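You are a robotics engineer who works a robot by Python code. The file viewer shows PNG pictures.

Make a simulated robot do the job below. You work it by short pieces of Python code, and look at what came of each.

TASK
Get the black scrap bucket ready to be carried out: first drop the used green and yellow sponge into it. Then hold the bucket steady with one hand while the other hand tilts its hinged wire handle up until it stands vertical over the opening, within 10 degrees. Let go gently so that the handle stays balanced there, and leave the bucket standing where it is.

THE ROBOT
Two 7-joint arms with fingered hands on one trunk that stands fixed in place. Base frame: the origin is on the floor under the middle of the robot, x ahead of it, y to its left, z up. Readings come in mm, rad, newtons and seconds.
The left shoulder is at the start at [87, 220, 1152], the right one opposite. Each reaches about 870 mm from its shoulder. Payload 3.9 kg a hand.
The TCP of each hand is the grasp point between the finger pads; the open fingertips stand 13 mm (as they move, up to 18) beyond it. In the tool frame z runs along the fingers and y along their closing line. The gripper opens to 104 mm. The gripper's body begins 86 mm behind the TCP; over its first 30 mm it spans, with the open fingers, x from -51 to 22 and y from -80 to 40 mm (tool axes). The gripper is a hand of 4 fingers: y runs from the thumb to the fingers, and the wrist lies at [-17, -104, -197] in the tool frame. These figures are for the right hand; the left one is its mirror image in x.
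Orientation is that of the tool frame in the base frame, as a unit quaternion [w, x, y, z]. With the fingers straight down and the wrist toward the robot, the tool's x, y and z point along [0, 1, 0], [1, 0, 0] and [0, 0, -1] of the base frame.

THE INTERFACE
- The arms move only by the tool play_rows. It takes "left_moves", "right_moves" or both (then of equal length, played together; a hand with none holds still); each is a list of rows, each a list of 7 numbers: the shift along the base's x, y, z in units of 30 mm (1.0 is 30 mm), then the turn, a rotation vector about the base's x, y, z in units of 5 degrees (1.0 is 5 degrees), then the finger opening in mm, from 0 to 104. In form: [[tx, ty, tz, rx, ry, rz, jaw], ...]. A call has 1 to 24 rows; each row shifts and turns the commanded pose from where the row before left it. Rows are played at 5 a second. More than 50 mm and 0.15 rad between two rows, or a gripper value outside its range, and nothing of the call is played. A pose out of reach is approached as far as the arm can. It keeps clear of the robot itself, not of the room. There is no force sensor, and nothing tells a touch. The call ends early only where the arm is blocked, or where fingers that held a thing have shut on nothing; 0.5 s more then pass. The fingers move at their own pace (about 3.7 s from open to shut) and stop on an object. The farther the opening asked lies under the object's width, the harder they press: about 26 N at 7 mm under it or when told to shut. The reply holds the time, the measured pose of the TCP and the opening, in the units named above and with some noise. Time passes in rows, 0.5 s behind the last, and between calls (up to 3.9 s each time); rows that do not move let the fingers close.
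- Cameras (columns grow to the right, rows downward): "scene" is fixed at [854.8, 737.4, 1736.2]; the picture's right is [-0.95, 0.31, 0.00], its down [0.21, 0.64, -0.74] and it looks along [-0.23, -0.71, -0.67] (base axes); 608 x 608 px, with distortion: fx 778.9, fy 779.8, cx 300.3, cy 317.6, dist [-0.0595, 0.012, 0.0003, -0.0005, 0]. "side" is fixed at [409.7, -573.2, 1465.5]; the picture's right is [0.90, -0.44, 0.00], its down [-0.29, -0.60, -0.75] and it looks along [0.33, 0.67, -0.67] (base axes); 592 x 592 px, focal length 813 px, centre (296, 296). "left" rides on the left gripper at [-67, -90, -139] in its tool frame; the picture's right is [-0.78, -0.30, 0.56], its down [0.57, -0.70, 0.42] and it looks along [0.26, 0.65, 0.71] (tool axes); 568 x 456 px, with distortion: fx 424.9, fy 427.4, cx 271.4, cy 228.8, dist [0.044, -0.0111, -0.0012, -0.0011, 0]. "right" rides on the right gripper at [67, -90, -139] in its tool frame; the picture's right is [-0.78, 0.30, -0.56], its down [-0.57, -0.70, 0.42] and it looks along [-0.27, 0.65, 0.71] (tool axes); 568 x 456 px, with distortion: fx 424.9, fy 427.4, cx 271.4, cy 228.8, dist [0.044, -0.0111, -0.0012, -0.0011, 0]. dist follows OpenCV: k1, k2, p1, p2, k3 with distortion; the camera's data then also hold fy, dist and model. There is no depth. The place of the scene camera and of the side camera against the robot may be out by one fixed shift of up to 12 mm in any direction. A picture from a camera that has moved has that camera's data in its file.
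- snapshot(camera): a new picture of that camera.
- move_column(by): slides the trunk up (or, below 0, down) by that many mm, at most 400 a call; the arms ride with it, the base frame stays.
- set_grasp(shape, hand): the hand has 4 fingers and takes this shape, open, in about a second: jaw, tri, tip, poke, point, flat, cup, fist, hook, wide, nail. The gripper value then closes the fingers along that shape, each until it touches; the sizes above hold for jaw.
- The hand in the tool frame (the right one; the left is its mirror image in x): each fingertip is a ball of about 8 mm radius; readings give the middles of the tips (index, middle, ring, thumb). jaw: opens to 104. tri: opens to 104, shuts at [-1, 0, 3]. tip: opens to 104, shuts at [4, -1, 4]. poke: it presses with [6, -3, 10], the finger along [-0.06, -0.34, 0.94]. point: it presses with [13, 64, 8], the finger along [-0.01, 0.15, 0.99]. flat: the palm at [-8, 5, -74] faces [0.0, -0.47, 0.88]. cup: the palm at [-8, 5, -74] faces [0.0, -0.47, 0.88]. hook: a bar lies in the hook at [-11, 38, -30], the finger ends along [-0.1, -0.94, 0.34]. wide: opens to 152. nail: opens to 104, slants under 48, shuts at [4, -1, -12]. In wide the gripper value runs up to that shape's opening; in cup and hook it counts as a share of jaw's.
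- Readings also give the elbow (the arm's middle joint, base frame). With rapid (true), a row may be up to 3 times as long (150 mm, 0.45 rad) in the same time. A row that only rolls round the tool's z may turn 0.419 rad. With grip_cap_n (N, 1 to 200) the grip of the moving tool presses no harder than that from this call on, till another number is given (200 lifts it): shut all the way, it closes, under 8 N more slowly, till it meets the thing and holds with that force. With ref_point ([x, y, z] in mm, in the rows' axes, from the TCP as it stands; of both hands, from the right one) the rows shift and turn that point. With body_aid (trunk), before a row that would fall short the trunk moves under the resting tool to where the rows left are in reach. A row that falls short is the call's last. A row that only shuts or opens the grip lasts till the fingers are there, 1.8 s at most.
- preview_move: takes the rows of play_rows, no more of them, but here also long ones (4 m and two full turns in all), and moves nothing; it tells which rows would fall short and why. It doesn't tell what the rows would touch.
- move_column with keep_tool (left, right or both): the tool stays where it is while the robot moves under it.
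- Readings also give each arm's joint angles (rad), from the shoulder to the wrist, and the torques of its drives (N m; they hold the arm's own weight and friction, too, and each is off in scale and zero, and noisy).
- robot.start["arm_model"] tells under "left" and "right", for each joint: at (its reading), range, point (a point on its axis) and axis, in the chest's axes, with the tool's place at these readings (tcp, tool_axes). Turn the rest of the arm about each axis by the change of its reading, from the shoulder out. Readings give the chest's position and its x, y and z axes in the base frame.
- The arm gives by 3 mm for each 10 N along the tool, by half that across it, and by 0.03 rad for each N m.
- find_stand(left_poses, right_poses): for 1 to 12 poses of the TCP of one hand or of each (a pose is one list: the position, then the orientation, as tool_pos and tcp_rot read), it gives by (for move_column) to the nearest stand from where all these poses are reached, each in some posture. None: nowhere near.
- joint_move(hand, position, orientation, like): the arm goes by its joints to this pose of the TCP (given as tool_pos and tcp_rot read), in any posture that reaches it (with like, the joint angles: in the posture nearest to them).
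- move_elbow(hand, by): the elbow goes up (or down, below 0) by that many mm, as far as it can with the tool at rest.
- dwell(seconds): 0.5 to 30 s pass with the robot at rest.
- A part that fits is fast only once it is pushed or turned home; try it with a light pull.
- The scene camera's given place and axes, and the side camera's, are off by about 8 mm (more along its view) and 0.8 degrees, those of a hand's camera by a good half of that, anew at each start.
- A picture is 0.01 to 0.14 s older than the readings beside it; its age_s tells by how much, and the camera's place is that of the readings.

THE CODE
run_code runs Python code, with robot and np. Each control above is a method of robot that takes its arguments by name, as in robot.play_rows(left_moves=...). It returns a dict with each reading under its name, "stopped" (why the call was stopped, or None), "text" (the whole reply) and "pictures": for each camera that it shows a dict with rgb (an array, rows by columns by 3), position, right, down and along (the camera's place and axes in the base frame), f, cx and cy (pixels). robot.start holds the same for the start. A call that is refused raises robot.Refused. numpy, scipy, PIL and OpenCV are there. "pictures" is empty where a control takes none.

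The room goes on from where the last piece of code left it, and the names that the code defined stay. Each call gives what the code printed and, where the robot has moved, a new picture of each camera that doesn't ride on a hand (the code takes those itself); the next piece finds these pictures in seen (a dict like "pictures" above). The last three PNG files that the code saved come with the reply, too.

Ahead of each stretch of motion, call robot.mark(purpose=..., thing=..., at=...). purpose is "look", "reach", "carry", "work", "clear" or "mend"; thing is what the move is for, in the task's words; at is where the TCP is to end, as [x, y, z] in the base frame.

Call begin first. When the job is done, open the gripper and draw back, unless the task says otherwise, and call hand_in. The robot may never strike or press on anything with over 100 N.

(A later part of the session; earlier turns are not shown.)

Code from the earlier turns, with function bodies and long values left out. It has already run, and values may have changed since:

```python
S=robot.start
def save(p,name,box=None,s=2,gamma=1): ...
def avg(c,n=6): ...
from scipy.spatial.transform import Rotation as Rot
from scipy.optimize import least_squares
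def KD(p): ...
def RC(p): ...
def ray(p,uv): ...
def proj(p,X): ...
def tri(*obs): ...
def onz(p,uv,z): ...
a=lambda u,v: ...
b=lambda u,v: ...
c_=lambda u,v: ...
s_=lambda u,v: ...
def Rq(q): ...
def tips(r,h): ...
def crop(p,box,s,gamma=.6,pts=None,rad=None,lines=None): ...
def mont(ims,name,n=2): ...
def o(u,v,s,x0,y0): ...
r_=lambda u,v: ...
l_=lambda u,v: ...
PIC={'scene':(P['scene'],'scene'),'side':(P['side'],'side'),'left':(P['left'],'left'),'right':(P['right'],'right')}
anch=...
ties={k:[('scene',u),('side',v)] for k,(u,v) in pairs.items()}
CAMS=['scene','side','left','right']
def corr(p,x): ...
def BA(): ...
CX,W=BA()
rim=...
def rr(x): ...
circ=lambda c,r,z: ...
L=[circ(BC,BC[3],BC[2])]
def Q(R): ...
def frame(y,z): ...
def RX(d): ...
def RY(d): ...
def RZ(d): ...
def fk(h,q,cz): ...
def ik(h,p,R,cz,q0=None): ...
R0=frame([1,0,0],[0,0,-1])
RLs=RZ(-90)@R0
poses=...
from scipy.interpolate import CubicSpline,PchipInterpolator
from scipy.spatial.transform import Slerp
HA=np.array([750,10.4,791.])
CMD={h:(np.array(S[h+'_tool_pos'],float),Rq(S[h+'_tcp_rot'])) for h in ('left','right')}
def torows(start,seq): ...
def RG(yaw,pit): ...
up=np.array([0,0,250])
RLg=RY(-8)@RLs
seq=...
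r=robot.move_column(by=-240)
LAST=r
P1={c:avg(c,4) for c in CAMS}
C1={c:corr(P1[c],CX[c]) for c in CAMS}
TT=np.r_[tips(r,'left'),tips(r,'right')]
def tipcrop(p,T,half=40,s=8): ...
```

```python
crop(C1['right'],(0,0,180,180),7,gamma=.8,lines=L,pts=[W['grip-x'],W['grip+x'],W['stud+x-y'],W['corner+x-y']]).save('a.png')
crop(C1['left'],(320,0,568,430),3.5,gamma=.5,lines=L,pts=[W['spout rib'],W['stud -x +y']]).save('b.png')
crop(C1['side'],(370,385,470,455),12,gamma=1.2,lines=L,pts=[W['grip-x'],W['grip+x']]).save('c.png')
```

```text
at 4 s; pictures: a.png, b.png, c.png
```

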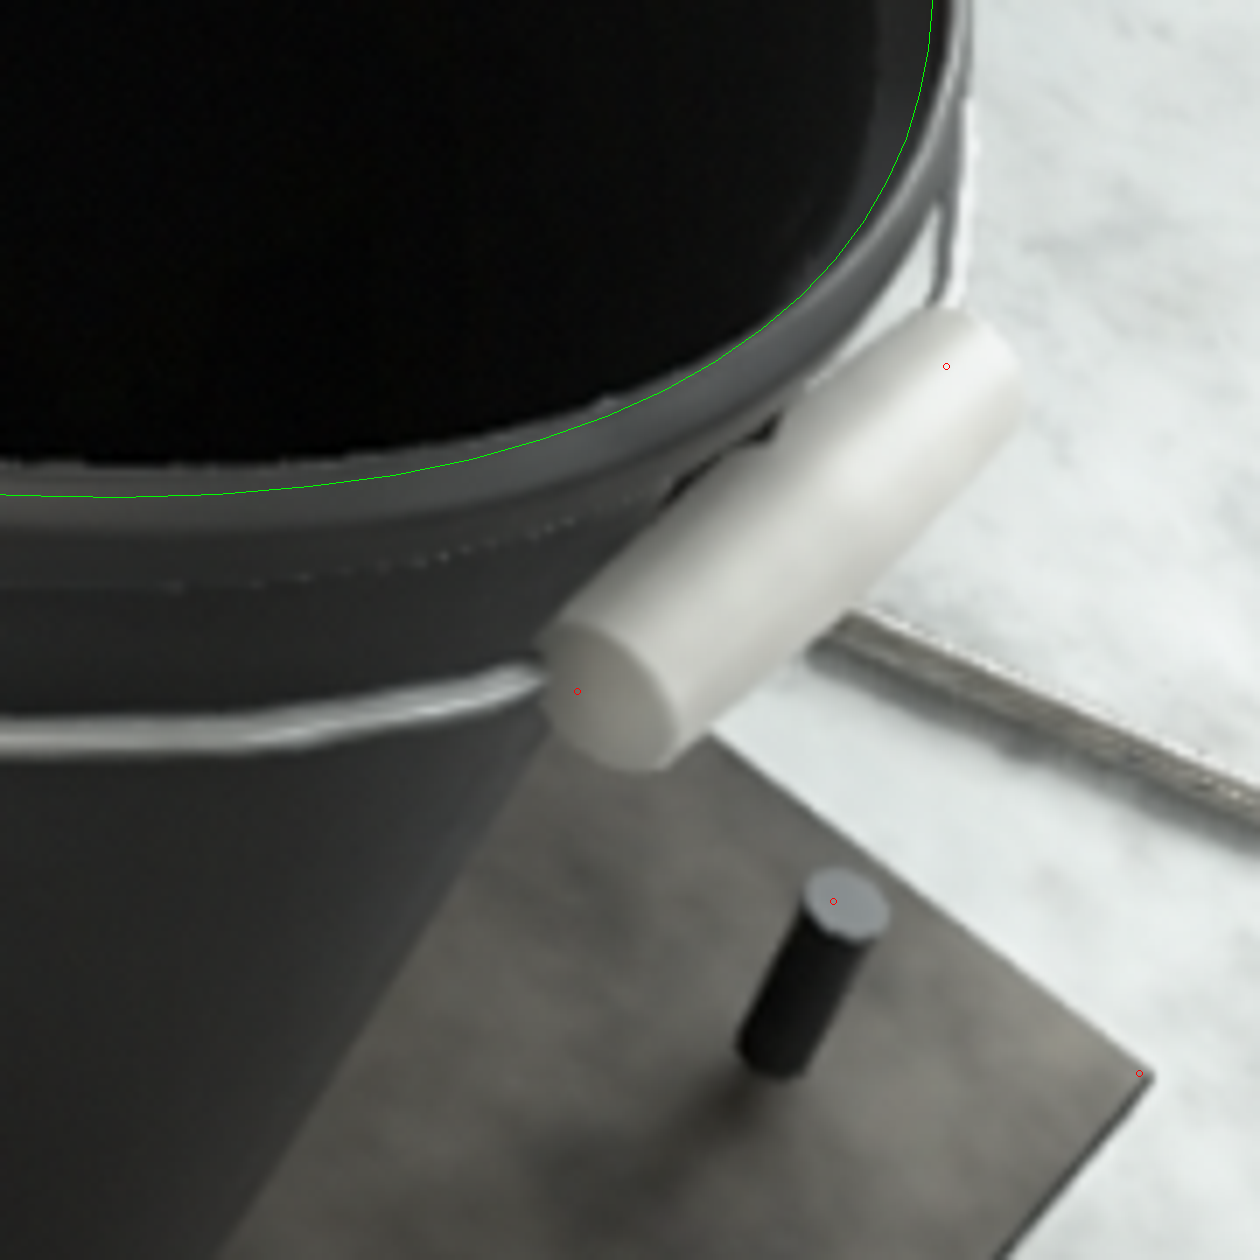

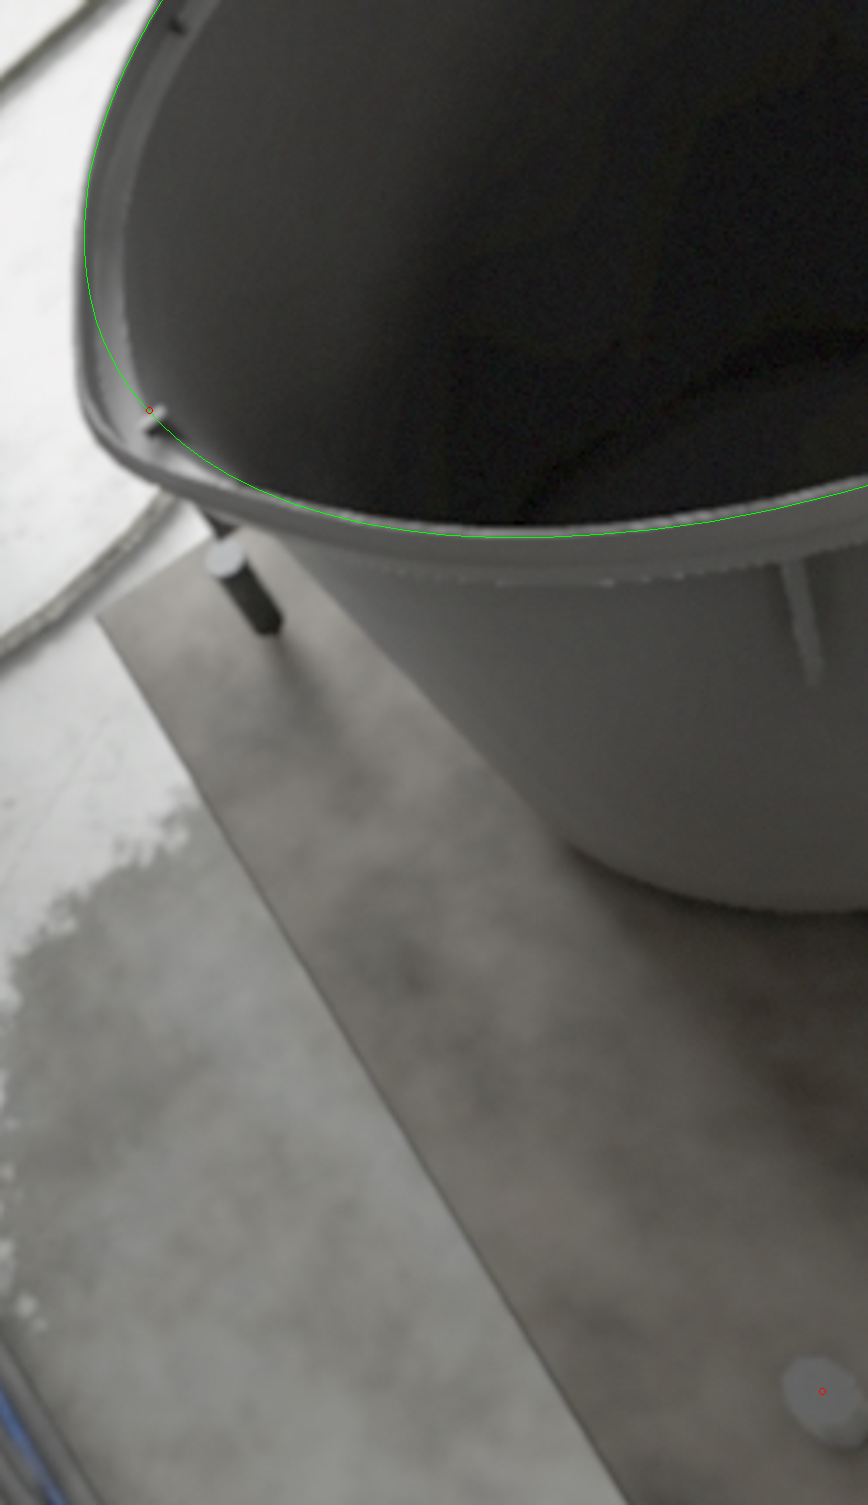

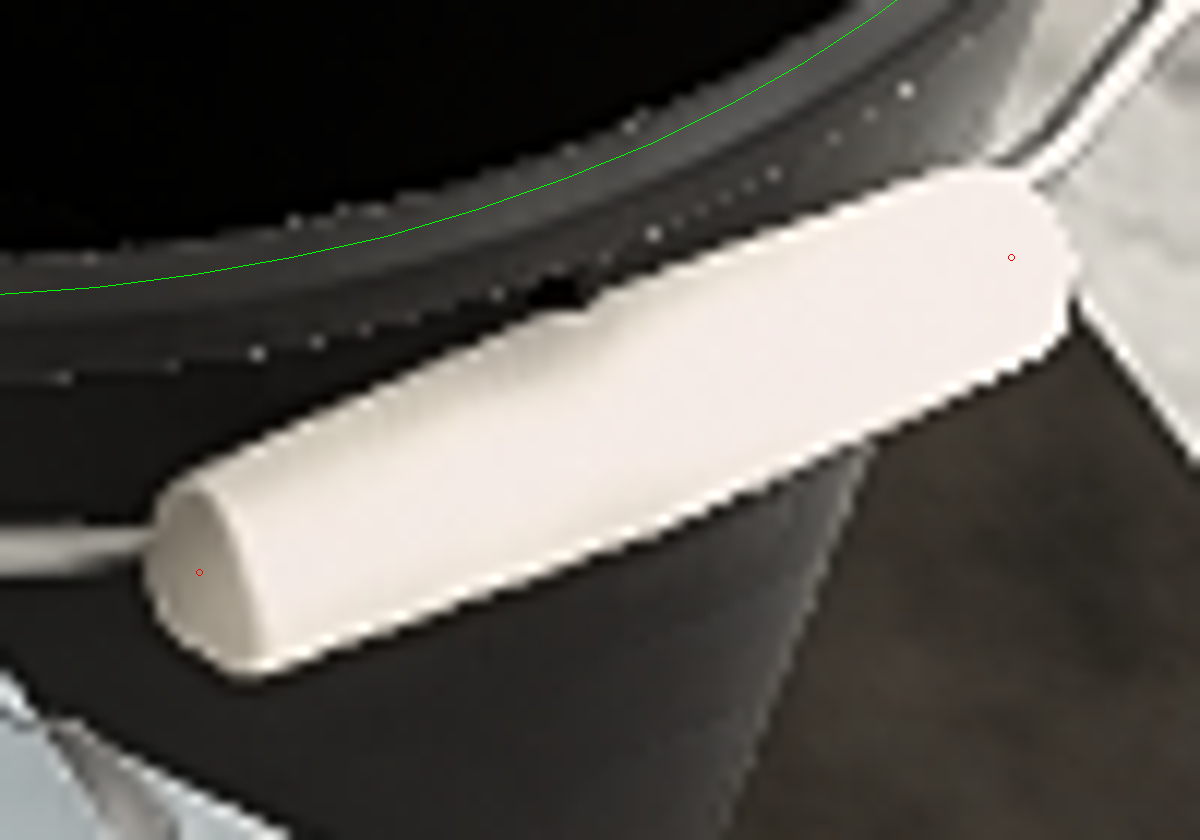

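```python
PIC['right1']=(P1['right'],'right');PIC['left1']=(P1['left'],'left')
anch+=[('scene',TT[7],o(575,280,5,198,196)),('scene',TT[3],o(637,193,5,303,442)),('side',TT[0],o(470,327,5,90,106)),('side',TT[5],o(317,324,5,332,446)),('side',TT[6],o(405,438,5,332,446))]
ties['grip-x']=[('side',o(203,578,12,370,385)),('right',r_(180,1050)),('right1',(607/7,697/7))]
ties['grip+x']=[('side',o(1022,264,12,370,385)),('right',r_(385,828)),('right1',(968/7,368/7))]
ties['stud+x-y']+=[('right1',(846/7,903/7))];ties['corner+x-y']+=[('right1',(1155/7,1075/7))]
ties['spout rib']+=[('left1',o(153,418,3.5,320,0))];ties['stud -x +y']+=[('left1',o(825,1400,3.5,320,0))]
ties['corner+x+y']=[('left',l_(80,795)),('left1',o(96,616,3.5,320,0))]
CX,W=BA()
C={k:corr(p,CX[c]) for k,(p,c) in PIC.items()}
rim['right1']=[(u/7,v/7) for u,v in [(10,497),(200,500),(400,483),(600,430),(800,315),(900,195),(950,50)]]
rim['left1']=[o(u,v,3.5,320,0) for u,v in [(550,541),(700,526),(860,492),(150,15)]]
s=least_squares(rr,[750,5,810,135]);print(s.x,s.fun);BC=s.x
L=[circ(BC,BC[3],BC[2])]
for z in (785,790,795): print(z,onz(C['side'],(240.8,367.7),z),onz(C['scene'],(116.7,485),z))
print('sponge thick',[ (z,onz(C['side'],c_(460,935),z),onz(C['scene'],b(220,845),z)) for z in (545,550,555)])
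def path(start,g0,wps,n):
    """wps: (fraction,pos,R,grip); smooth ease-in/out sampling"""
    t=[0]+[w[0] for w in wps];ps=[start[0]]+[np.array(w[1],float) for w in wps];Rs=[start[1]]+[w[2] for w in wps];gs=[g0]+[w[3] for w in wps]
    fp=PchipInterpolator(t,ps);fr=Slerp(t,Rot.from_matrix(Rs))
    k=np.arange(n)+.5;v=np.minimum(1,np.minimum(k,n-k)/2.5);u=np.clip(np.cumsum(v)/v.sum(),0,1)
    return [(fp(x),fr(x).as_matrix(),float(np.interp(x,t,gs))) for x in u]
def chk(rows):
    A=np.array(rows);return len(A),round(np.linalg.norm(A[:,:3],axis=1).max()*30,1),round(np.radians(np.linalg.norm(A[:,3:6],axis=1).max()*5),3)
def play(left=None,right=None,preview=False,**kw):
    global LAST
    args={}
    for h,sq in (('left',left),('right',right)):
        if sq is not None: args[h+'_moves']=torows(CMD[h],sq);print(h,chk(args[h+'_moves']))
    if preview: print(robot.preview_move(**args)['text']);return
    r=robot.play_rows(**args,**kw);LAST=r;print('stopped',r['stopped'],'t',r['t'],'chest',r['chest position'])
    for h,sq in (('left',left),('right',right)):
        if sq is not None: CMD[h]=(np.array(sq[-1][0],float),sq[-1][1])
        print(h,'pos',r[h+'_tool_pos'],'err',np.array(r[h+'_tool_pos'])-CMD[h][0],np.degrees(Rot.from_matrix(Rq(r[h+'_tcp_rot'])@CMD[h][1].T).as_rotvec()),'grip',r[h+'_grip_width'],'\n tips',np.array(r[h+'_fingertips']).tolist(),'\n q',r[h+'_joint angles'],'tau',r[h+'_joint torques'],'elbow',r[h+'_elbow'])
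    return r
def handpts(h,p,R,g):
    w=g/2+8
    pts=np.array([[12,w,3,10],[-11,w+6,-10,11],[-35,w,0,10],[0,-w,1,10],[-38,60,-40,12],[12,55,-40,12],[-38,25,-80,14],[12,25,-80,14],[-30,-30,-120,24],[5,-40,-90,22],[-17,-70,-153,45],[-17,-104,-197,52],[67,-90,-139,25]],float)
    if h=='left':pts[:,0]*=-1
    return p+pts[:,:3]@R.T,pts[:,3]
def clear(h,seq):
    out=[]
    for p,R,g in seq:
        X,rad=handpts(h,p,R,g);rho=np.linalg.norm(X[:,:2]-BC[:2],axis=1)
        prof=np.r_[np.c_[np.linspace(100,131,60),np.linspace(548,800,60)],[[141,811],[134,811],[146,790],[141,775]]]
        d=np.linalg.norm(np.c_[rho,X[:,2]][:,None]-prof[None],axis=2).min(1)-rad
        out.append(int(d.min()))
    return out
SP=np.mean([W[k] for k in W if k.startswith('sp ')],0);print(SP)
seq=path(CMD['left'],104,[(.45,[530,95,815],RZ(-58)@R0,104),(.78,[528,SP[1]+8,690],RLg,104),(1,[SP[0]-11,SP[1],615],RLg,104)],20)
print(clear('left',seq));play(left=seq,preview=True)
```

```text
[[  8.54  10.65 -11.05  -0.47   0.06  -0.23]
 [-11.83   5.13  -2.12   0.63   0.48  -0.18]
 [  2.62  -0.18   3.15   0.08   0.1   -0.21]
 [  4.15   1.65   0.46   0.14  -0.11   0.21]] cost 19.600113116892967 max 1.6879563624184257
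stud -x -y [ 538.29 -123.81  596.8 ] [1.29 1.3  2.28]
stud -x +y [547.39 157.65 597.4 ] [1.16 1.09 2.13]
sp +x-y [595.91 -21.98 578.38] [1.36 1.36 2.22]
sp -x-y [501.57 -23.12 576.16] [1.31 1.39 2.31]
sp -x+y [500.95  44.21 578.05] [1.32 1.43 2.27]
sp +x+y [594.98  45.69 576.57] [1.37 1.4  2.21]
notch+x [867.68 -57.03 802.3 ] [1.28 1.07 1.47]
spout rib [748.79 146.46 806.23] [1.11 0.84 1.2 ]
stud+x-y [ 867.59 -137.76  600.47] [2.65 1.52 3.44]
corner+x-y [ 927.74 -197.48  544.54] [1.89 1.24 2.32]
grip-x [ 706.22 -137.96  791.31] [1.55 1.2  2.02]
grip+x [ 791.33 -136.29  786.67] [1.77 1.18 1.95]
bolt [1526.82  499.92  194.15] [ 9.88  7.66 10.89]
corner+x+y [937.06 201.57 551.56] [7.2  1.8  8.71]
[749.4    9.77 810.57 136.88] [ 0.83  0.87  4.02  2.13  1.32  0.02  0.5   0.15  0.3  -0.13 -0.29  1.31  1.83  0.47 -0.2  -0.44  0.03  0.62 -0.08 -1.3  -1.93 -1.83 -1.35 -1.42
 -1.22  2.4   2.03  1.92 -3.22 -2.96 -2.91 -1.72 -0.35 -0.34 -0.13  0.46  1.22 -0.28 -0.13  1.23 -1.05 -0.94 -2.29 -1.85 -1.48  0.29  0.44  0.69
  0.53  0.48  0.74  1.24  0.09 -0.22 -0.21  2.12]
785 [608.11  19.09 785.  ] [897.4    4.13 785.  ]
790 [606.55  14.72 790.  ] [897.16   8.08 790.  ]
795 [604.99  10.36 795.  ] [896.92  12.03 795.  ]
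sponge thick [(545, array([503.6 , -20.54, 545.  ]), array([593.11,  43.17, 545.  ])), (550, array([503.02, -23.54, 550.  ]), array([594.19,  46.16, 550.  ])), (555, array([502.44, -26.55, 555.  ]), array([595.28,  49.15, 555.  ]))]
[548.35  11.2  577.29]
[134, 122, 105, 88, 73, 61, 44, 27, 16, 11, 12, 14, 23, 31, 38, 40, 40, 40, 39, 39]
left (20, np.float64(27.5), np.float64(0.128))
every row is in reach
left fingertips at the last pose, as now bent (base frame): [[527.0, -48.0, 611.0], [550.0, -49.0, 614.0], [573.0, -49.0, 621.0], [538.0, 71.0, 615.0]]
at 4 s; pictures: scene, side
```

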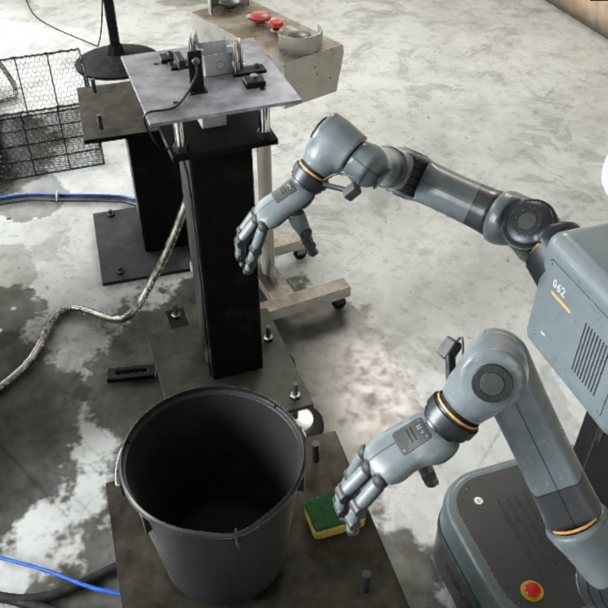

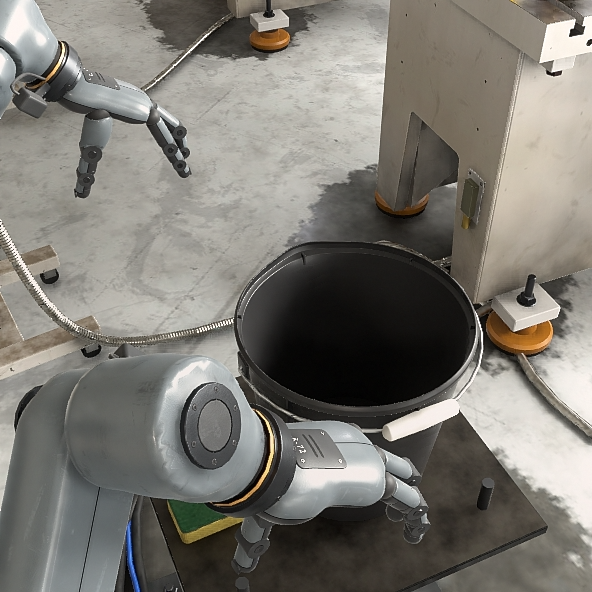

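```python
seq=path(CMD['left'],104,[(.42,[510,95,818],RZ(-62)@R0,104),(.70,[523,SP[1]+7,695],RLg,104),(.87,[SP[0]-10,SP[1],620],RLg,104),(1,[SP[0]-7,SP[1],570],RLg,100)],22)
print(clear('left',seq))
robot.mark(purpose='reach',thing='green and yellow sponge',at=[float(v) for v in seq[-1][0]])
r=play(left=seq)
def shot(c,n=3): return corr(avg(c,n),CX[c])
spq=np.array([W[k] for k in ['sp +x-y','sp -x-y','sp -x+y','sp +x+y','sp +x-y']])
crop(shot('left'),(0,0,568,456),2,lines=[spq],pts=tips(r,'left'),rad=8).save('a.png')
```

```text
[134, 126, 111, 99, 87, 78, 62, 48, 38, 33, 29, 31, 33, 40, 41, 41, 38, 37, 40, 45, 46, 47]
left (22, np.float64(28.8), np.float64(0.131))
stopped None t 8.4 chest [0.5, -0.3, 905.3]
left pos [541.7, 10.2, 570.6] err [ 0.35 -1.    0.6 ] [ 0.23 -0.02  0.02] grip 100.1 
 tips [[-11.8, 56.4, 3.7], [11.4, 57.6, 4.0], [35.1, 57.9, 0.9], [-0.7, -59.6, 1.6]] 
 q [0.656, 0.614, -0.763, 1.81, 1.182, -1.183, -0.665] tau [14.77, 3.66, 9.31, 7.22, -0.64, 0.37, 0.17] elbow [270.5, 350.2, 724.7]
right pos [555.6, -276.9, 923.6] err [ 0.3  0.4 -0.3] [0. 0. 0.] grip 103.4 
 tips [[11.9, 59.6, 3.5], [-10.6, 60.9, 4.2], [-35.8, 60.1, 0.2], [0.0, -60.3, 2.0]] 
 q [0.922, 1.339, -0.291, 2.065, 1.309, -1.672, 0.803] tau [12.9, 7.98, 7.62, 0.03, -1.32, 0.58, 0.19] elbow [228.7, -474.1, 916.6]
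at 8 s; pictures: scene, side, a.png
```

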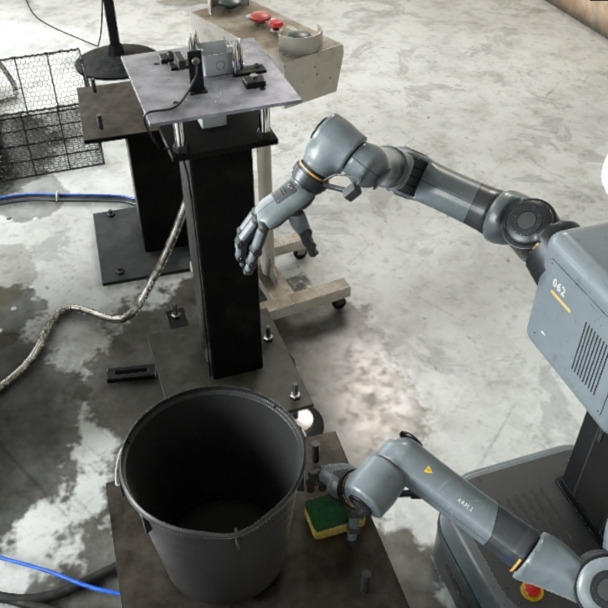

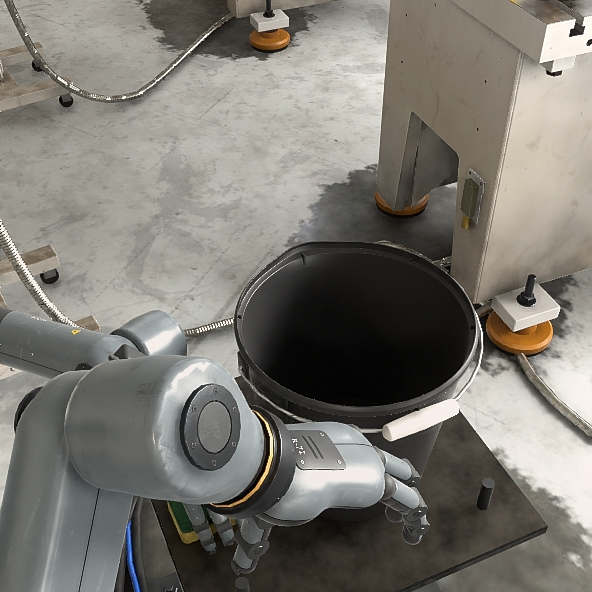

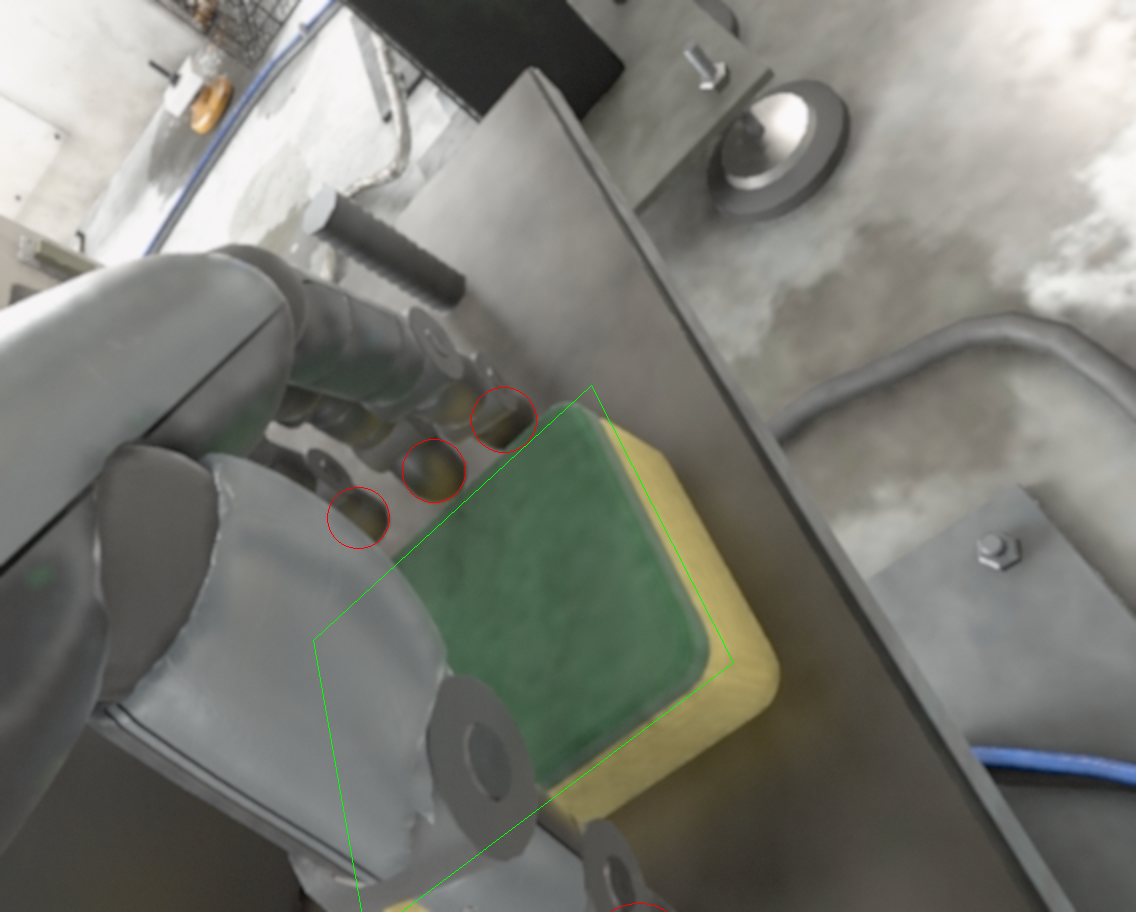

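```python
p,R=CMD['left'];p=p+[0,0,-2]
r=play(left=[(p,R,85),(p,R,52),(p,R,52)],grip_cap_n=10)
crop(shot('left'),(0,0,568,456),2,lines=[spq],pts=tips(r,'left'),rad=8).save('a.png');print(tips(r,'left'))
```

```text
left (3, np.float64(2.0), np.float64(0.0))
stopped None t 10.5 chest [0.5, -0.3, 905.4]
left pos [542.1, 10.9, 568.7] err [ 0.75 -0.3   0.7 ] [ 0.23 -0.15  0.02] grip 45.9 
 tips [[-9.2, 28.6, 4.3], [10.7, 30.4, 4.4], [31.5, 27.3, 2.0], [-0.7, -33.5, 3.3]] 
 q [0.656, 0.611, -0.766, 1.803, 1.178, -1.178, -0.668] tau [14.68, 4.3, 9.56, 7.75, -0.56, 0.31, 0.15] elbow [268.8, 349.8, 731.5]
right pos [555.6, -276.9, 923.6] err [ 0.3  0.4 -0.3] [0. 0. 0.] grip 103.4 
 tips [[11.9, 59.6, 3.5], [-10.6, 60.9, 4.2], [-35.8, 60.1, 0.2], [0.0, -60.3, 2.0]] 
 q [0.922, 1.339, -0.291, 2.065, 1.309, -1.672, 0.803] tau [12.69, 8.02, 7.27, 0.46, -1.34, 0.58, 0.18] elbow [228.7, -474.1, 916.6]
[[533.61 -17.68 563.03]
 [553.32 -19.49 565.74]
 [573.57 -16.4  571.08]
 [541.87  44.41 565.47]]
at 10 s; pictures: scene, side, a.png
```

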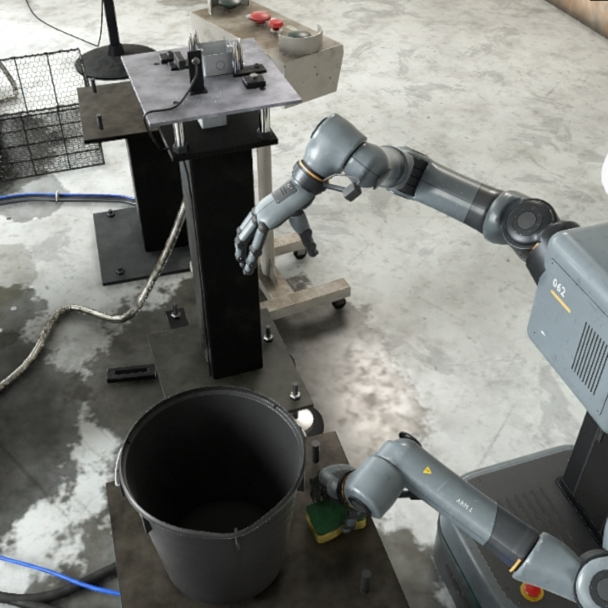

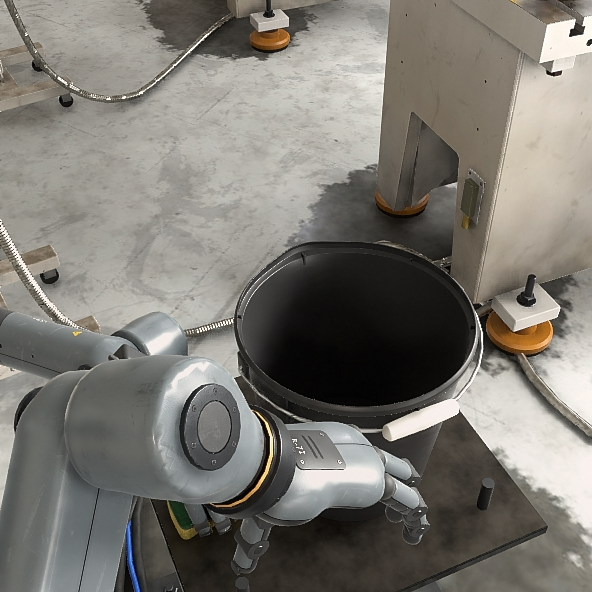

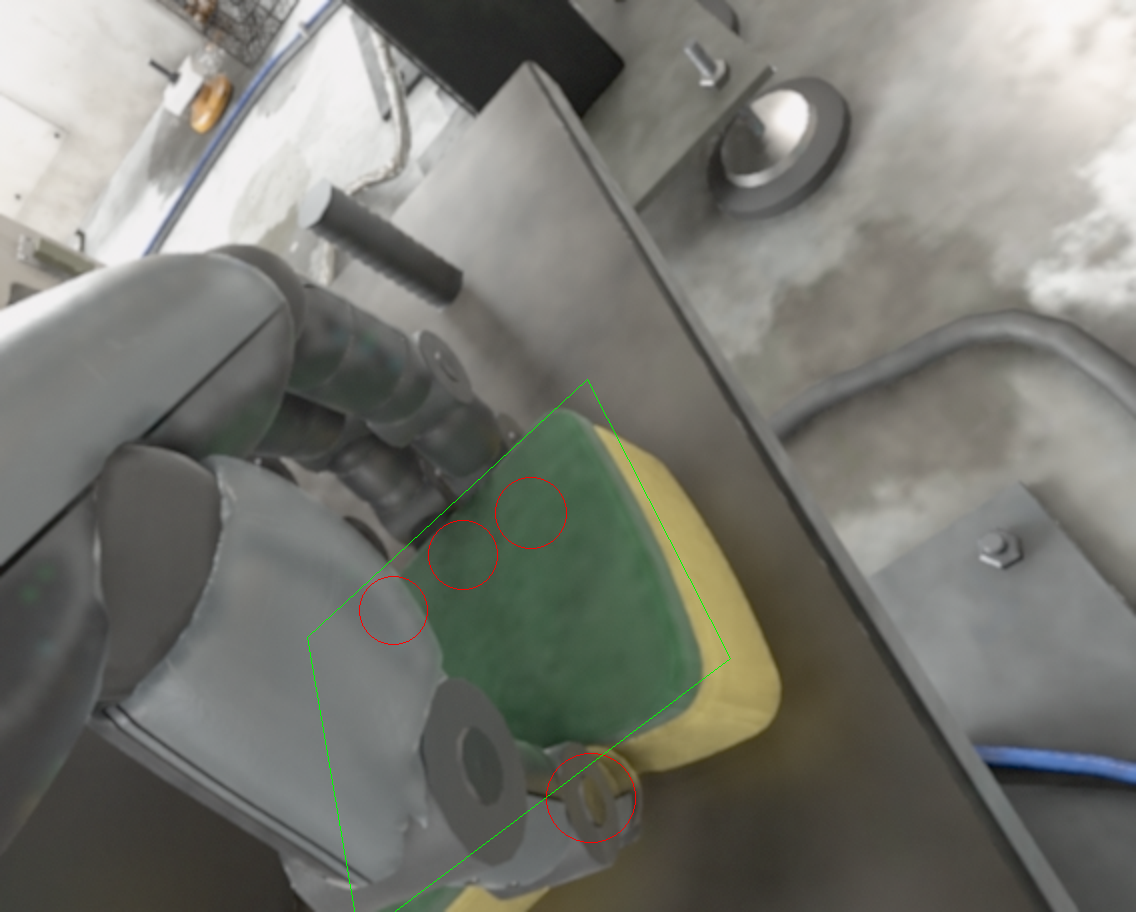

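```python
RLd=RY(-14)@RZ(-65)@R0
seq=path(CMD['left'],52,[(.32,[520,14,735],RLg,52),(.55,[545,20,865],RY(-10)@RZ(-82)@R0,52),(.72,[635,22,890],RY(-12)@RZ(-73)@R0,52),(.88,[715,20,865],RLd,52),(1,[735,18,820],RLd,52)],24)
print(clear('left',seq));play(left=seq,preview=True)
robot.mark(purpose='carry',thing='green and yellow sponge',at=[735,18,820])
r=play(left=seq)
crop(shot('left'),(0,0,568,456),2,lines=L,pts=tips(r,'left'),rad=8).save('a.png')
```

```text
[48, 50, 47, 48, 46, 47, 43, 48, 44, 35, 36, 45, 55, 61, 63, 64, 66, 67, 72, 76, 76, 76, 74, 74]
left (24, np.float64(31.2), np.float64(0.044))
every row is in reach
left fingertips at the last pose, as now bent (base frame): [[741.0, -13.0, 818.0], [759.0, -5.0, 822.0], [775.0, 6.0, 830.0], [722.0, 48.0, 814.0]]
left (24, np.float64(31.2), np.float64(0.044))
stopped None t 15.8 chest [0.5, -0.3, 905.4]
left pos [735.8, 17.6, 820.7] err [ 0.8 -0.4  0.7] [0.2  0.28 0.16] grip 48.1 
 tips [[-8.8, 30.1, 4.4], [10.7, 30.4, 4.4], [32.3, 26.3, 0.0], [-0.8, -37.3, 3.3]] 
 q [1.279, 0.482, -0.609, 1.201, 1.203, -1.26, -0.443] tau [20.85, 8.04, 9.19, 6.3, -0.67, 0.42, 0.2] elbow [372.0, 268.5, 873.0]
right pos [555.6, -276.9, 923.6] err [ 0.3  0.4 -0.3] [0. 0. 0.] grip 103.4 
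 tips [[11.9, 59.6, 3.5], [-10.6, 60.9, 4.2], [-35.8, 60.1, 0.2], [0.0, -60.3, 2.0]] 
 q [0.922, 1.339, -0.291, 2.065, 1.309, -1.672, 0.803] tau [12.59, 7.41, 7.25, 0.44, -1.34, 0.6, 0.17] elbow [228.7, -474.1, 916.6]
at 16 s; pictures: scene, side, a.png
```

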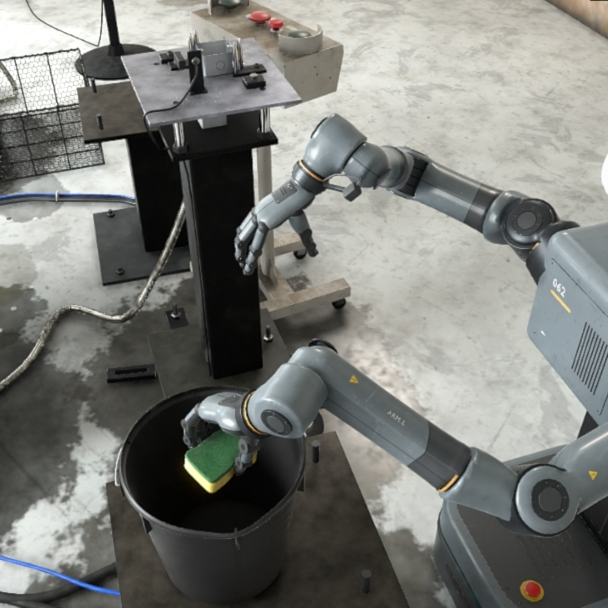

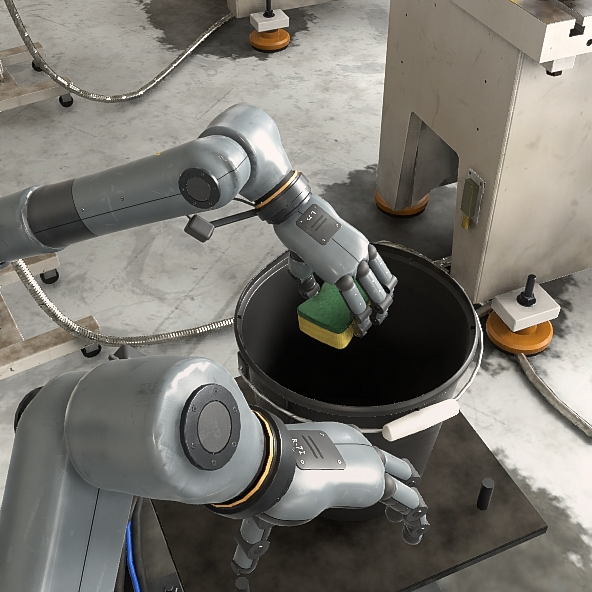

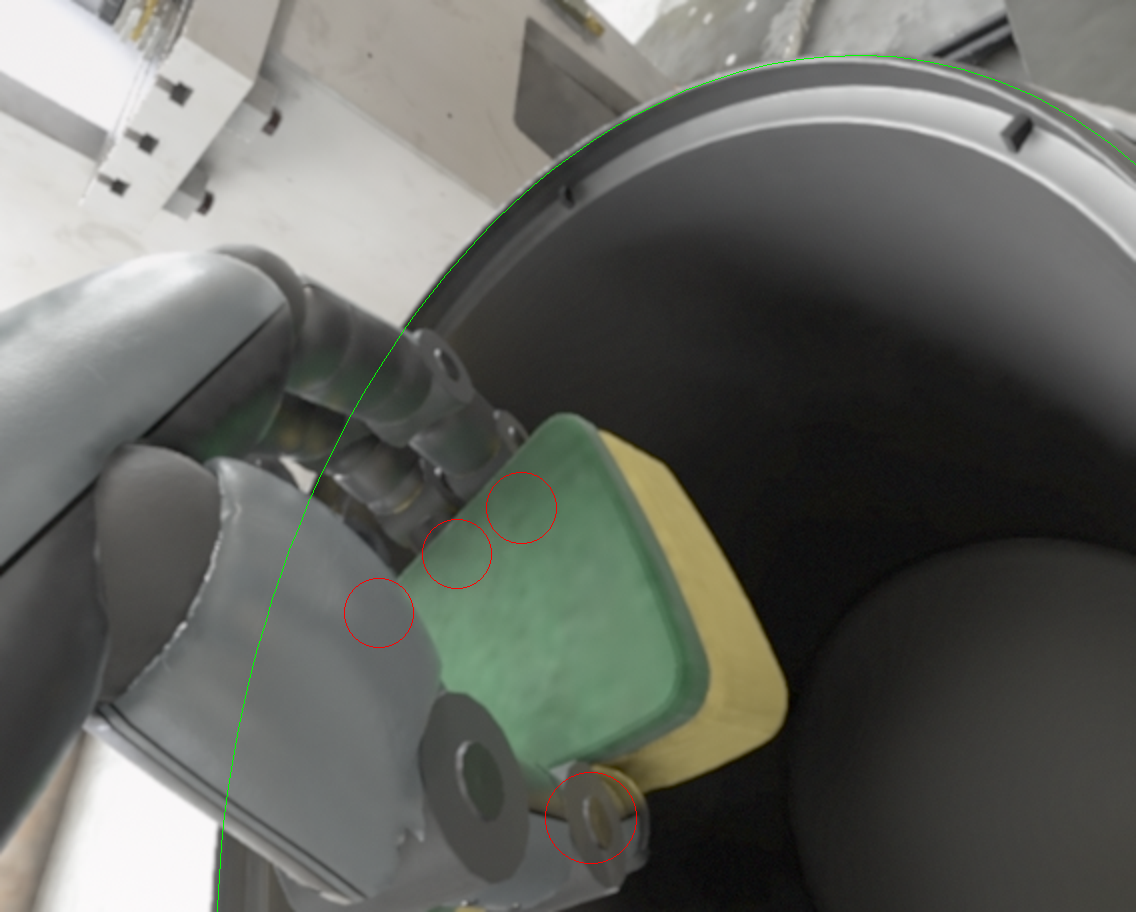

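```python
p,R=CMD['left']
robot.mark(purpose='clear',thing='green and yellow sponge',at=[735,18,820])
r=play(left=[(p,R,88)])
crop(shot('left'),(0,0,568,456),2,lines=L,pts=tips(r,'left'),rad=8).save('a.png')
```

```text
left (1, np.float64(0.0), np.float64(0.0))
stopped None t 16.7 chest [0.5, -0.3, 905.4]
left pos [735.7, 17.6, 821.2] err [ 0.7 -0.4  1.2] [0.2  0.28 0.16] grip 88.8 
 tips [[-11.9, 50.4, 3.6], [10.4, 52.2, 4.8], [33.7, 51.7, 1.3], [0.4, -53.3, 2.9]] 
 q [1.279, 0.482, -0.609, 1.201, 1.204, -1.26, -0.443] tau [20.48, 7.58, 8.7, 6.01, -0.7, 0.44, 0.18] elbow [371.6, 268.6, 877.6]
right pos [555.6, -276.9, 923.6] err [ 0.3  0.4 -0.3] [0. 0. 0.] grip 103.4 
 tips [[11.9, 59.6, 3.5], [-10.6, 60.9, 4.2], [-35.8, 60.1, 0.2], [0.0, -60.3, 2.0]] 
 q [0.922, 1.339, -0.291, 2.065, 1.309, -1.672, 0.803] tau [13.0, 8.02, 7.38, 0.32, -1.35, 0.57, 0.17] elbow [228.7, -474.1, 916.6]
at 17 s; pictures: scene, side, a.png
```

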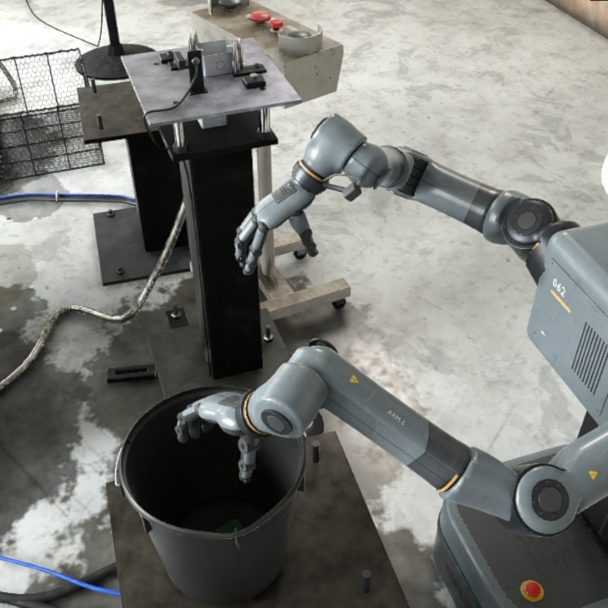

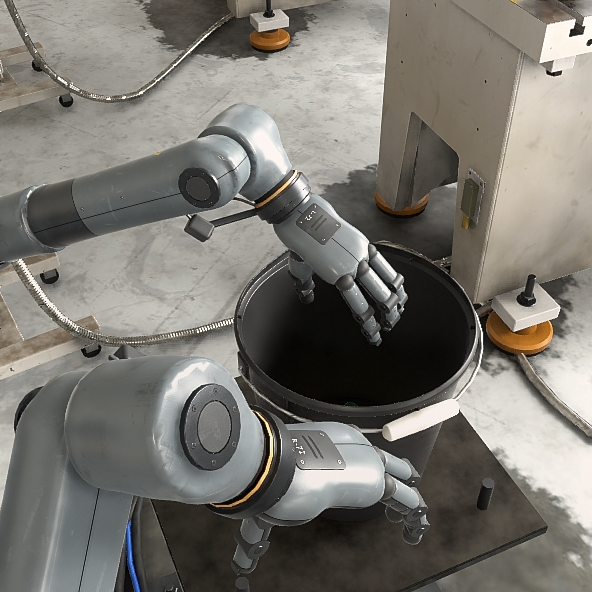

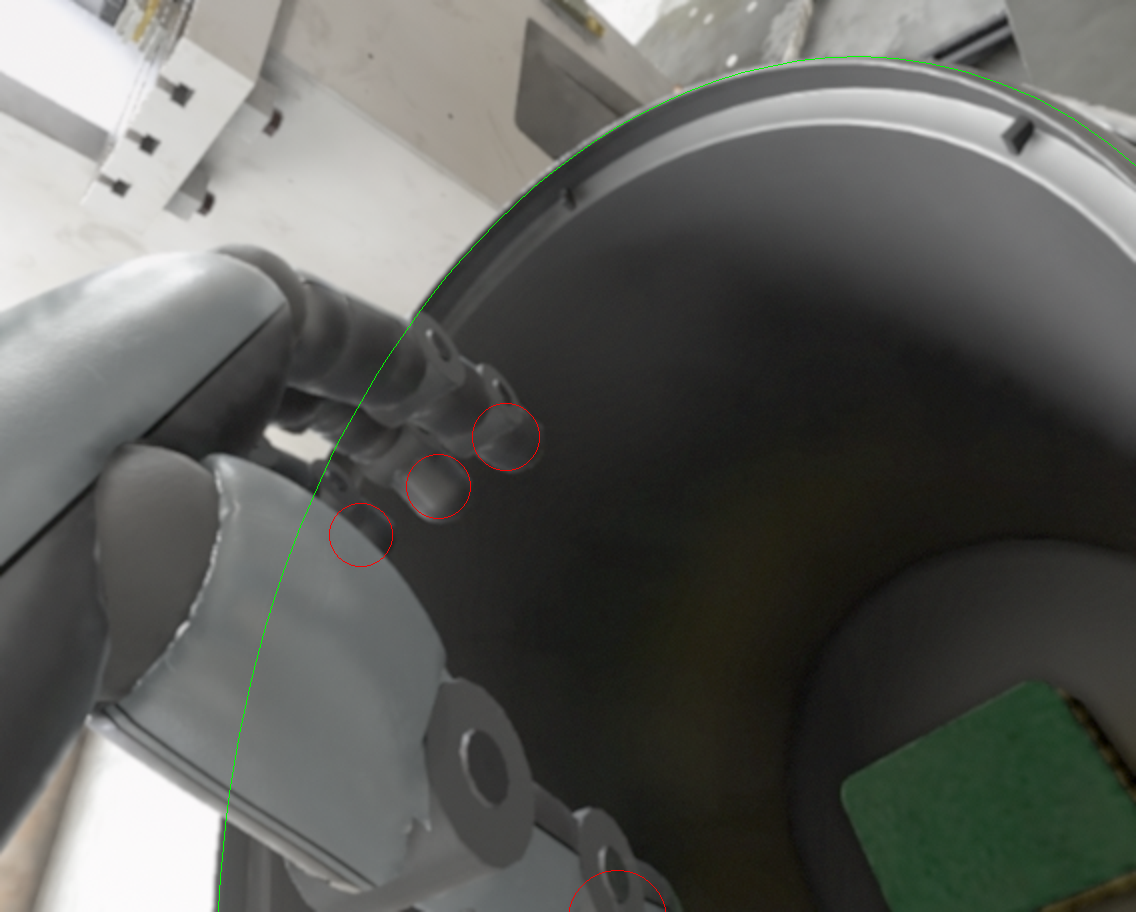

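```python
cl=shot('left')
for uv in [(830,124),(840,88),(700,143),(1000,165)]:
    print(uv,[round(np.linalg.norm(onz(cl,np.array(uv)/2,z)[:2]-BC[:2]),1) for z in (799,801,803)])
phi=np.radians(133);er=np.array([np.cos(phi),np.sin(phi),0]);t8=np.radians(8)
RLr=frame(-er,-np.sin(t8)*er-np.array([0,0,np.cos(t8)]))
PLr=np.r_[BC[:2],787]+130.5*er
HA=np.array([749.6,10.3,792.])
Rg=RG(38,0);RA=RX(-10)@Rg
PA=np.array([733,-135.5,763])-RA@np.array([0,-36,3])
Ppre=PA+np.array([-22,-40,3])
sl=path(CMD['left'],88,[(.25,[715,42,850],RY(-10)@RZ(-59)@R0,78),(.68,PLr-RLr[:,2]*62,RLr,58),(1,PLr,RLr,52)],20)
sr=path(CMD['right'],104,[(.7,[665,-225,822],Slerp([0,1],Rot.from_matrix([CMD['right'][1],RA]))(.74).as_matrix(),62),(1,Ppre,RA,54)],20)
print(PLr,PA,Ppre);print(clear('left',sl),clear('right',sr));play(left=sl,right=sr,preview=True)
q=np.array(LAST['right_joint angles'])
for p,R,g in sr[::3]+[sr[-1]]:
    q,e,pts=ik('right',p,R,905,q);print(q,pts[3],pts[5])
```

```text
(830, 124) [np.float64(129.2), np.float64(128.0), np.float64(126.8)]
(840, 88) [np.float64(137.9), np.float64(136.5), np.float64(135.1)]
(700, 143) [np.float64(130.9), np.float64(128.9), np.float64(126.9)]
(1000, 165) [np.float64(129.0), np.float64(128.5), np.float64(128.0)]
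[660.4  105.21 787.  ] [ 731.15 -131.58  798.86] [ 709.15 -171.58  801.86]
[56, 55, 52, 49, 46, 40, 32, 25, 22, 24, 29, 34, 36, 34, 29, 23, 17, 11, 9, 10] [186, 181, 173, 164, 156, 147, 139, 131, 122, 114, 106, 98, 90, 81, 72, 61, 50, 38, 31, 29]
left (20, np.float64(16.4), np.float64(0.033))
right (20, np.float64(14.6), np.float64(0.102))
every row is in reach
left fingertips at the last pose, as now bent (base frame): [[687.0, 59.0, 791.0], [705.0, 74.0, 791.0], [721.0, 90.0, 794.0], [626.0, 143.0, 778.0]]
right fingertips at the last pose, as now bent (base frame): [[701.0, -152.0, 858.0], [720.0, -165.0, 861.0], [736.0, -182.0, 864.0], [710.0, -181.0, 742.0]]
[ 1.25  1.64 -0.76  2.1   1.51 -1.36  0.84] [ 178.17 -485.28  993.64] [ 449.98 -296.75 1116.38]
[ 0.72  1.67 -0.37  2.17  1.36 -1.01  0.78] [ 149.15 -499.94  961.59] [ 439.68 -325.04 1058.64]
[ 0.32  1.48 -0.12  2.18  1.12 -0.69  0.67] [ 139.44 -506.06  890.85] [ 441.83 -351.84  985.14]
[ 0.3   1.48 -0.36  2.08  0.83 -0.16  0.77] [ 137.7  -505.9   883.19] [ 461.27 -371.07  908.54]
[ 0.37  1.28 -0.52  1.86  0.61  0.23  0.73] [ 164.86 -488.65  828.57] [ 498.71 -381.66  834.02]
[ 0.52  1.08 -0.68  1.58  0.52  0.58  0.68] [ 207.78 -456.92  793.22] [ 547.68 -374.84  774.14]
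[ 0.66  0.87 -0.78  1.27  0.42  0.88  0.66] [ 254.29 -410.16  769.7 ] [ 597.35 -354.3   730.73]
[ 0.66  0.84 -0.76  1.23  0.38  0.91  0.68] [ 257.57 -403.23  764.67] [ 601.44 -352.39  727.73]
at 17 s; pictures: scene, side
```

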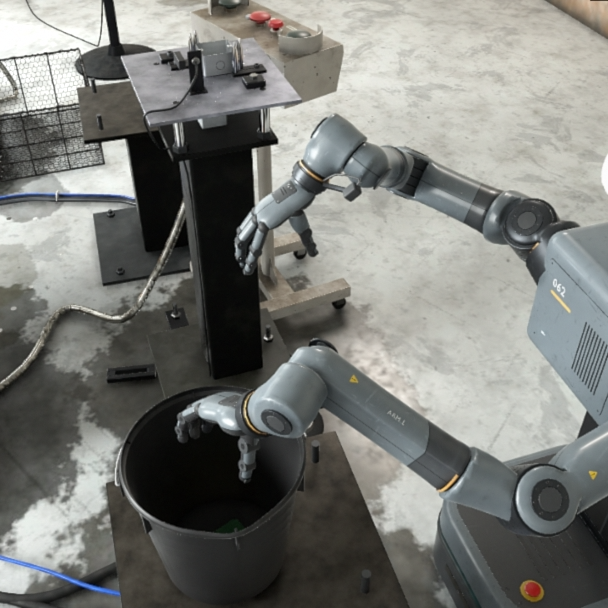

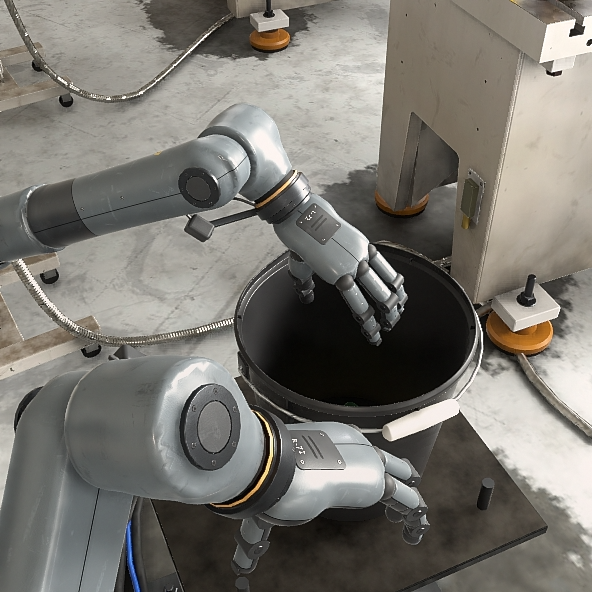

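```python
PLr=np.r_[BC[:2],787]+129*er
sl=path(CMD['left'],88,[(.25,[715,42,850],RY(-10)@RZ(-59)@R0,78),(.68,PLr-RLr[:,2]*62,RLr,58),(1,PLr,RLr,52)],20)
robot.mark(purpose='reach',thing='black scrap bucket (rim, left hand) and its wire handle (right hand)',at=[float(v) for v in PLr])
r=play(left=sl,right=sr)
GL=[np.array([W['grip-x'],W['grip+x']])]
cl=shot('left');P2r=avg('right',4);cr=corr(P2r,CX['right']);R2=r
crop(cl,(0,0,568,456),2,lines=L+GL,pts=tips(r,'left'),rad=8).save('a.png')
crop(cr,(0,0,568,456),2.5,lines=L+GL,pts=tips(r,'right'),rad=8).save('b.png')
```

```text
left (20, np.float64(16.1), np.float64(0.033))
right (20, np.float64(14.6), np.float64(0.102))
stopped None t 21.2 chest [0.6, -0.6, 904.8]
left pos [663.1, 104.6, 789.2] err [1.68 0.48 2.2 ] [ 0.3   0.17 -0.2 ] grip 52.5 
 tips [[-9.9, 32.7, 3.3], [11.3, 34.8, 4.7], [32.0, 34.4, 1.2], [0.0, -34.9, 3.3]] 
 q [0.911, 0.719, -0.44, 1.7, 1.161, -1.332, -0.017] tau [17.68, 7.77, 9.83, 5.95, -0.78, 0.47, 0.19] elbow [314.1, 365.6, 804.7]
right pos [706.8, -170.4, 801.2] err [-2.35  1.18 -0.66] [-0.06 -0.32 -0.08] grip 54.2 
 tips [[9.8, 35.2, 4.0], [-11.0, 35.3, 3.9], [-32.5, 35.2, 0.0], [0.2, -36.3, 2.6]] 
 q [0.534, 0.347, 0.248, 1.332, 2.182, -1.035, -1.566] tau [16.87, 7.04, 2.31, 9.31, 0.89, 0.29, 0.19] elbow [252.1, -313.4, 688.2]
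at 21 s; pictures: scene, side, a.png, b.png
```

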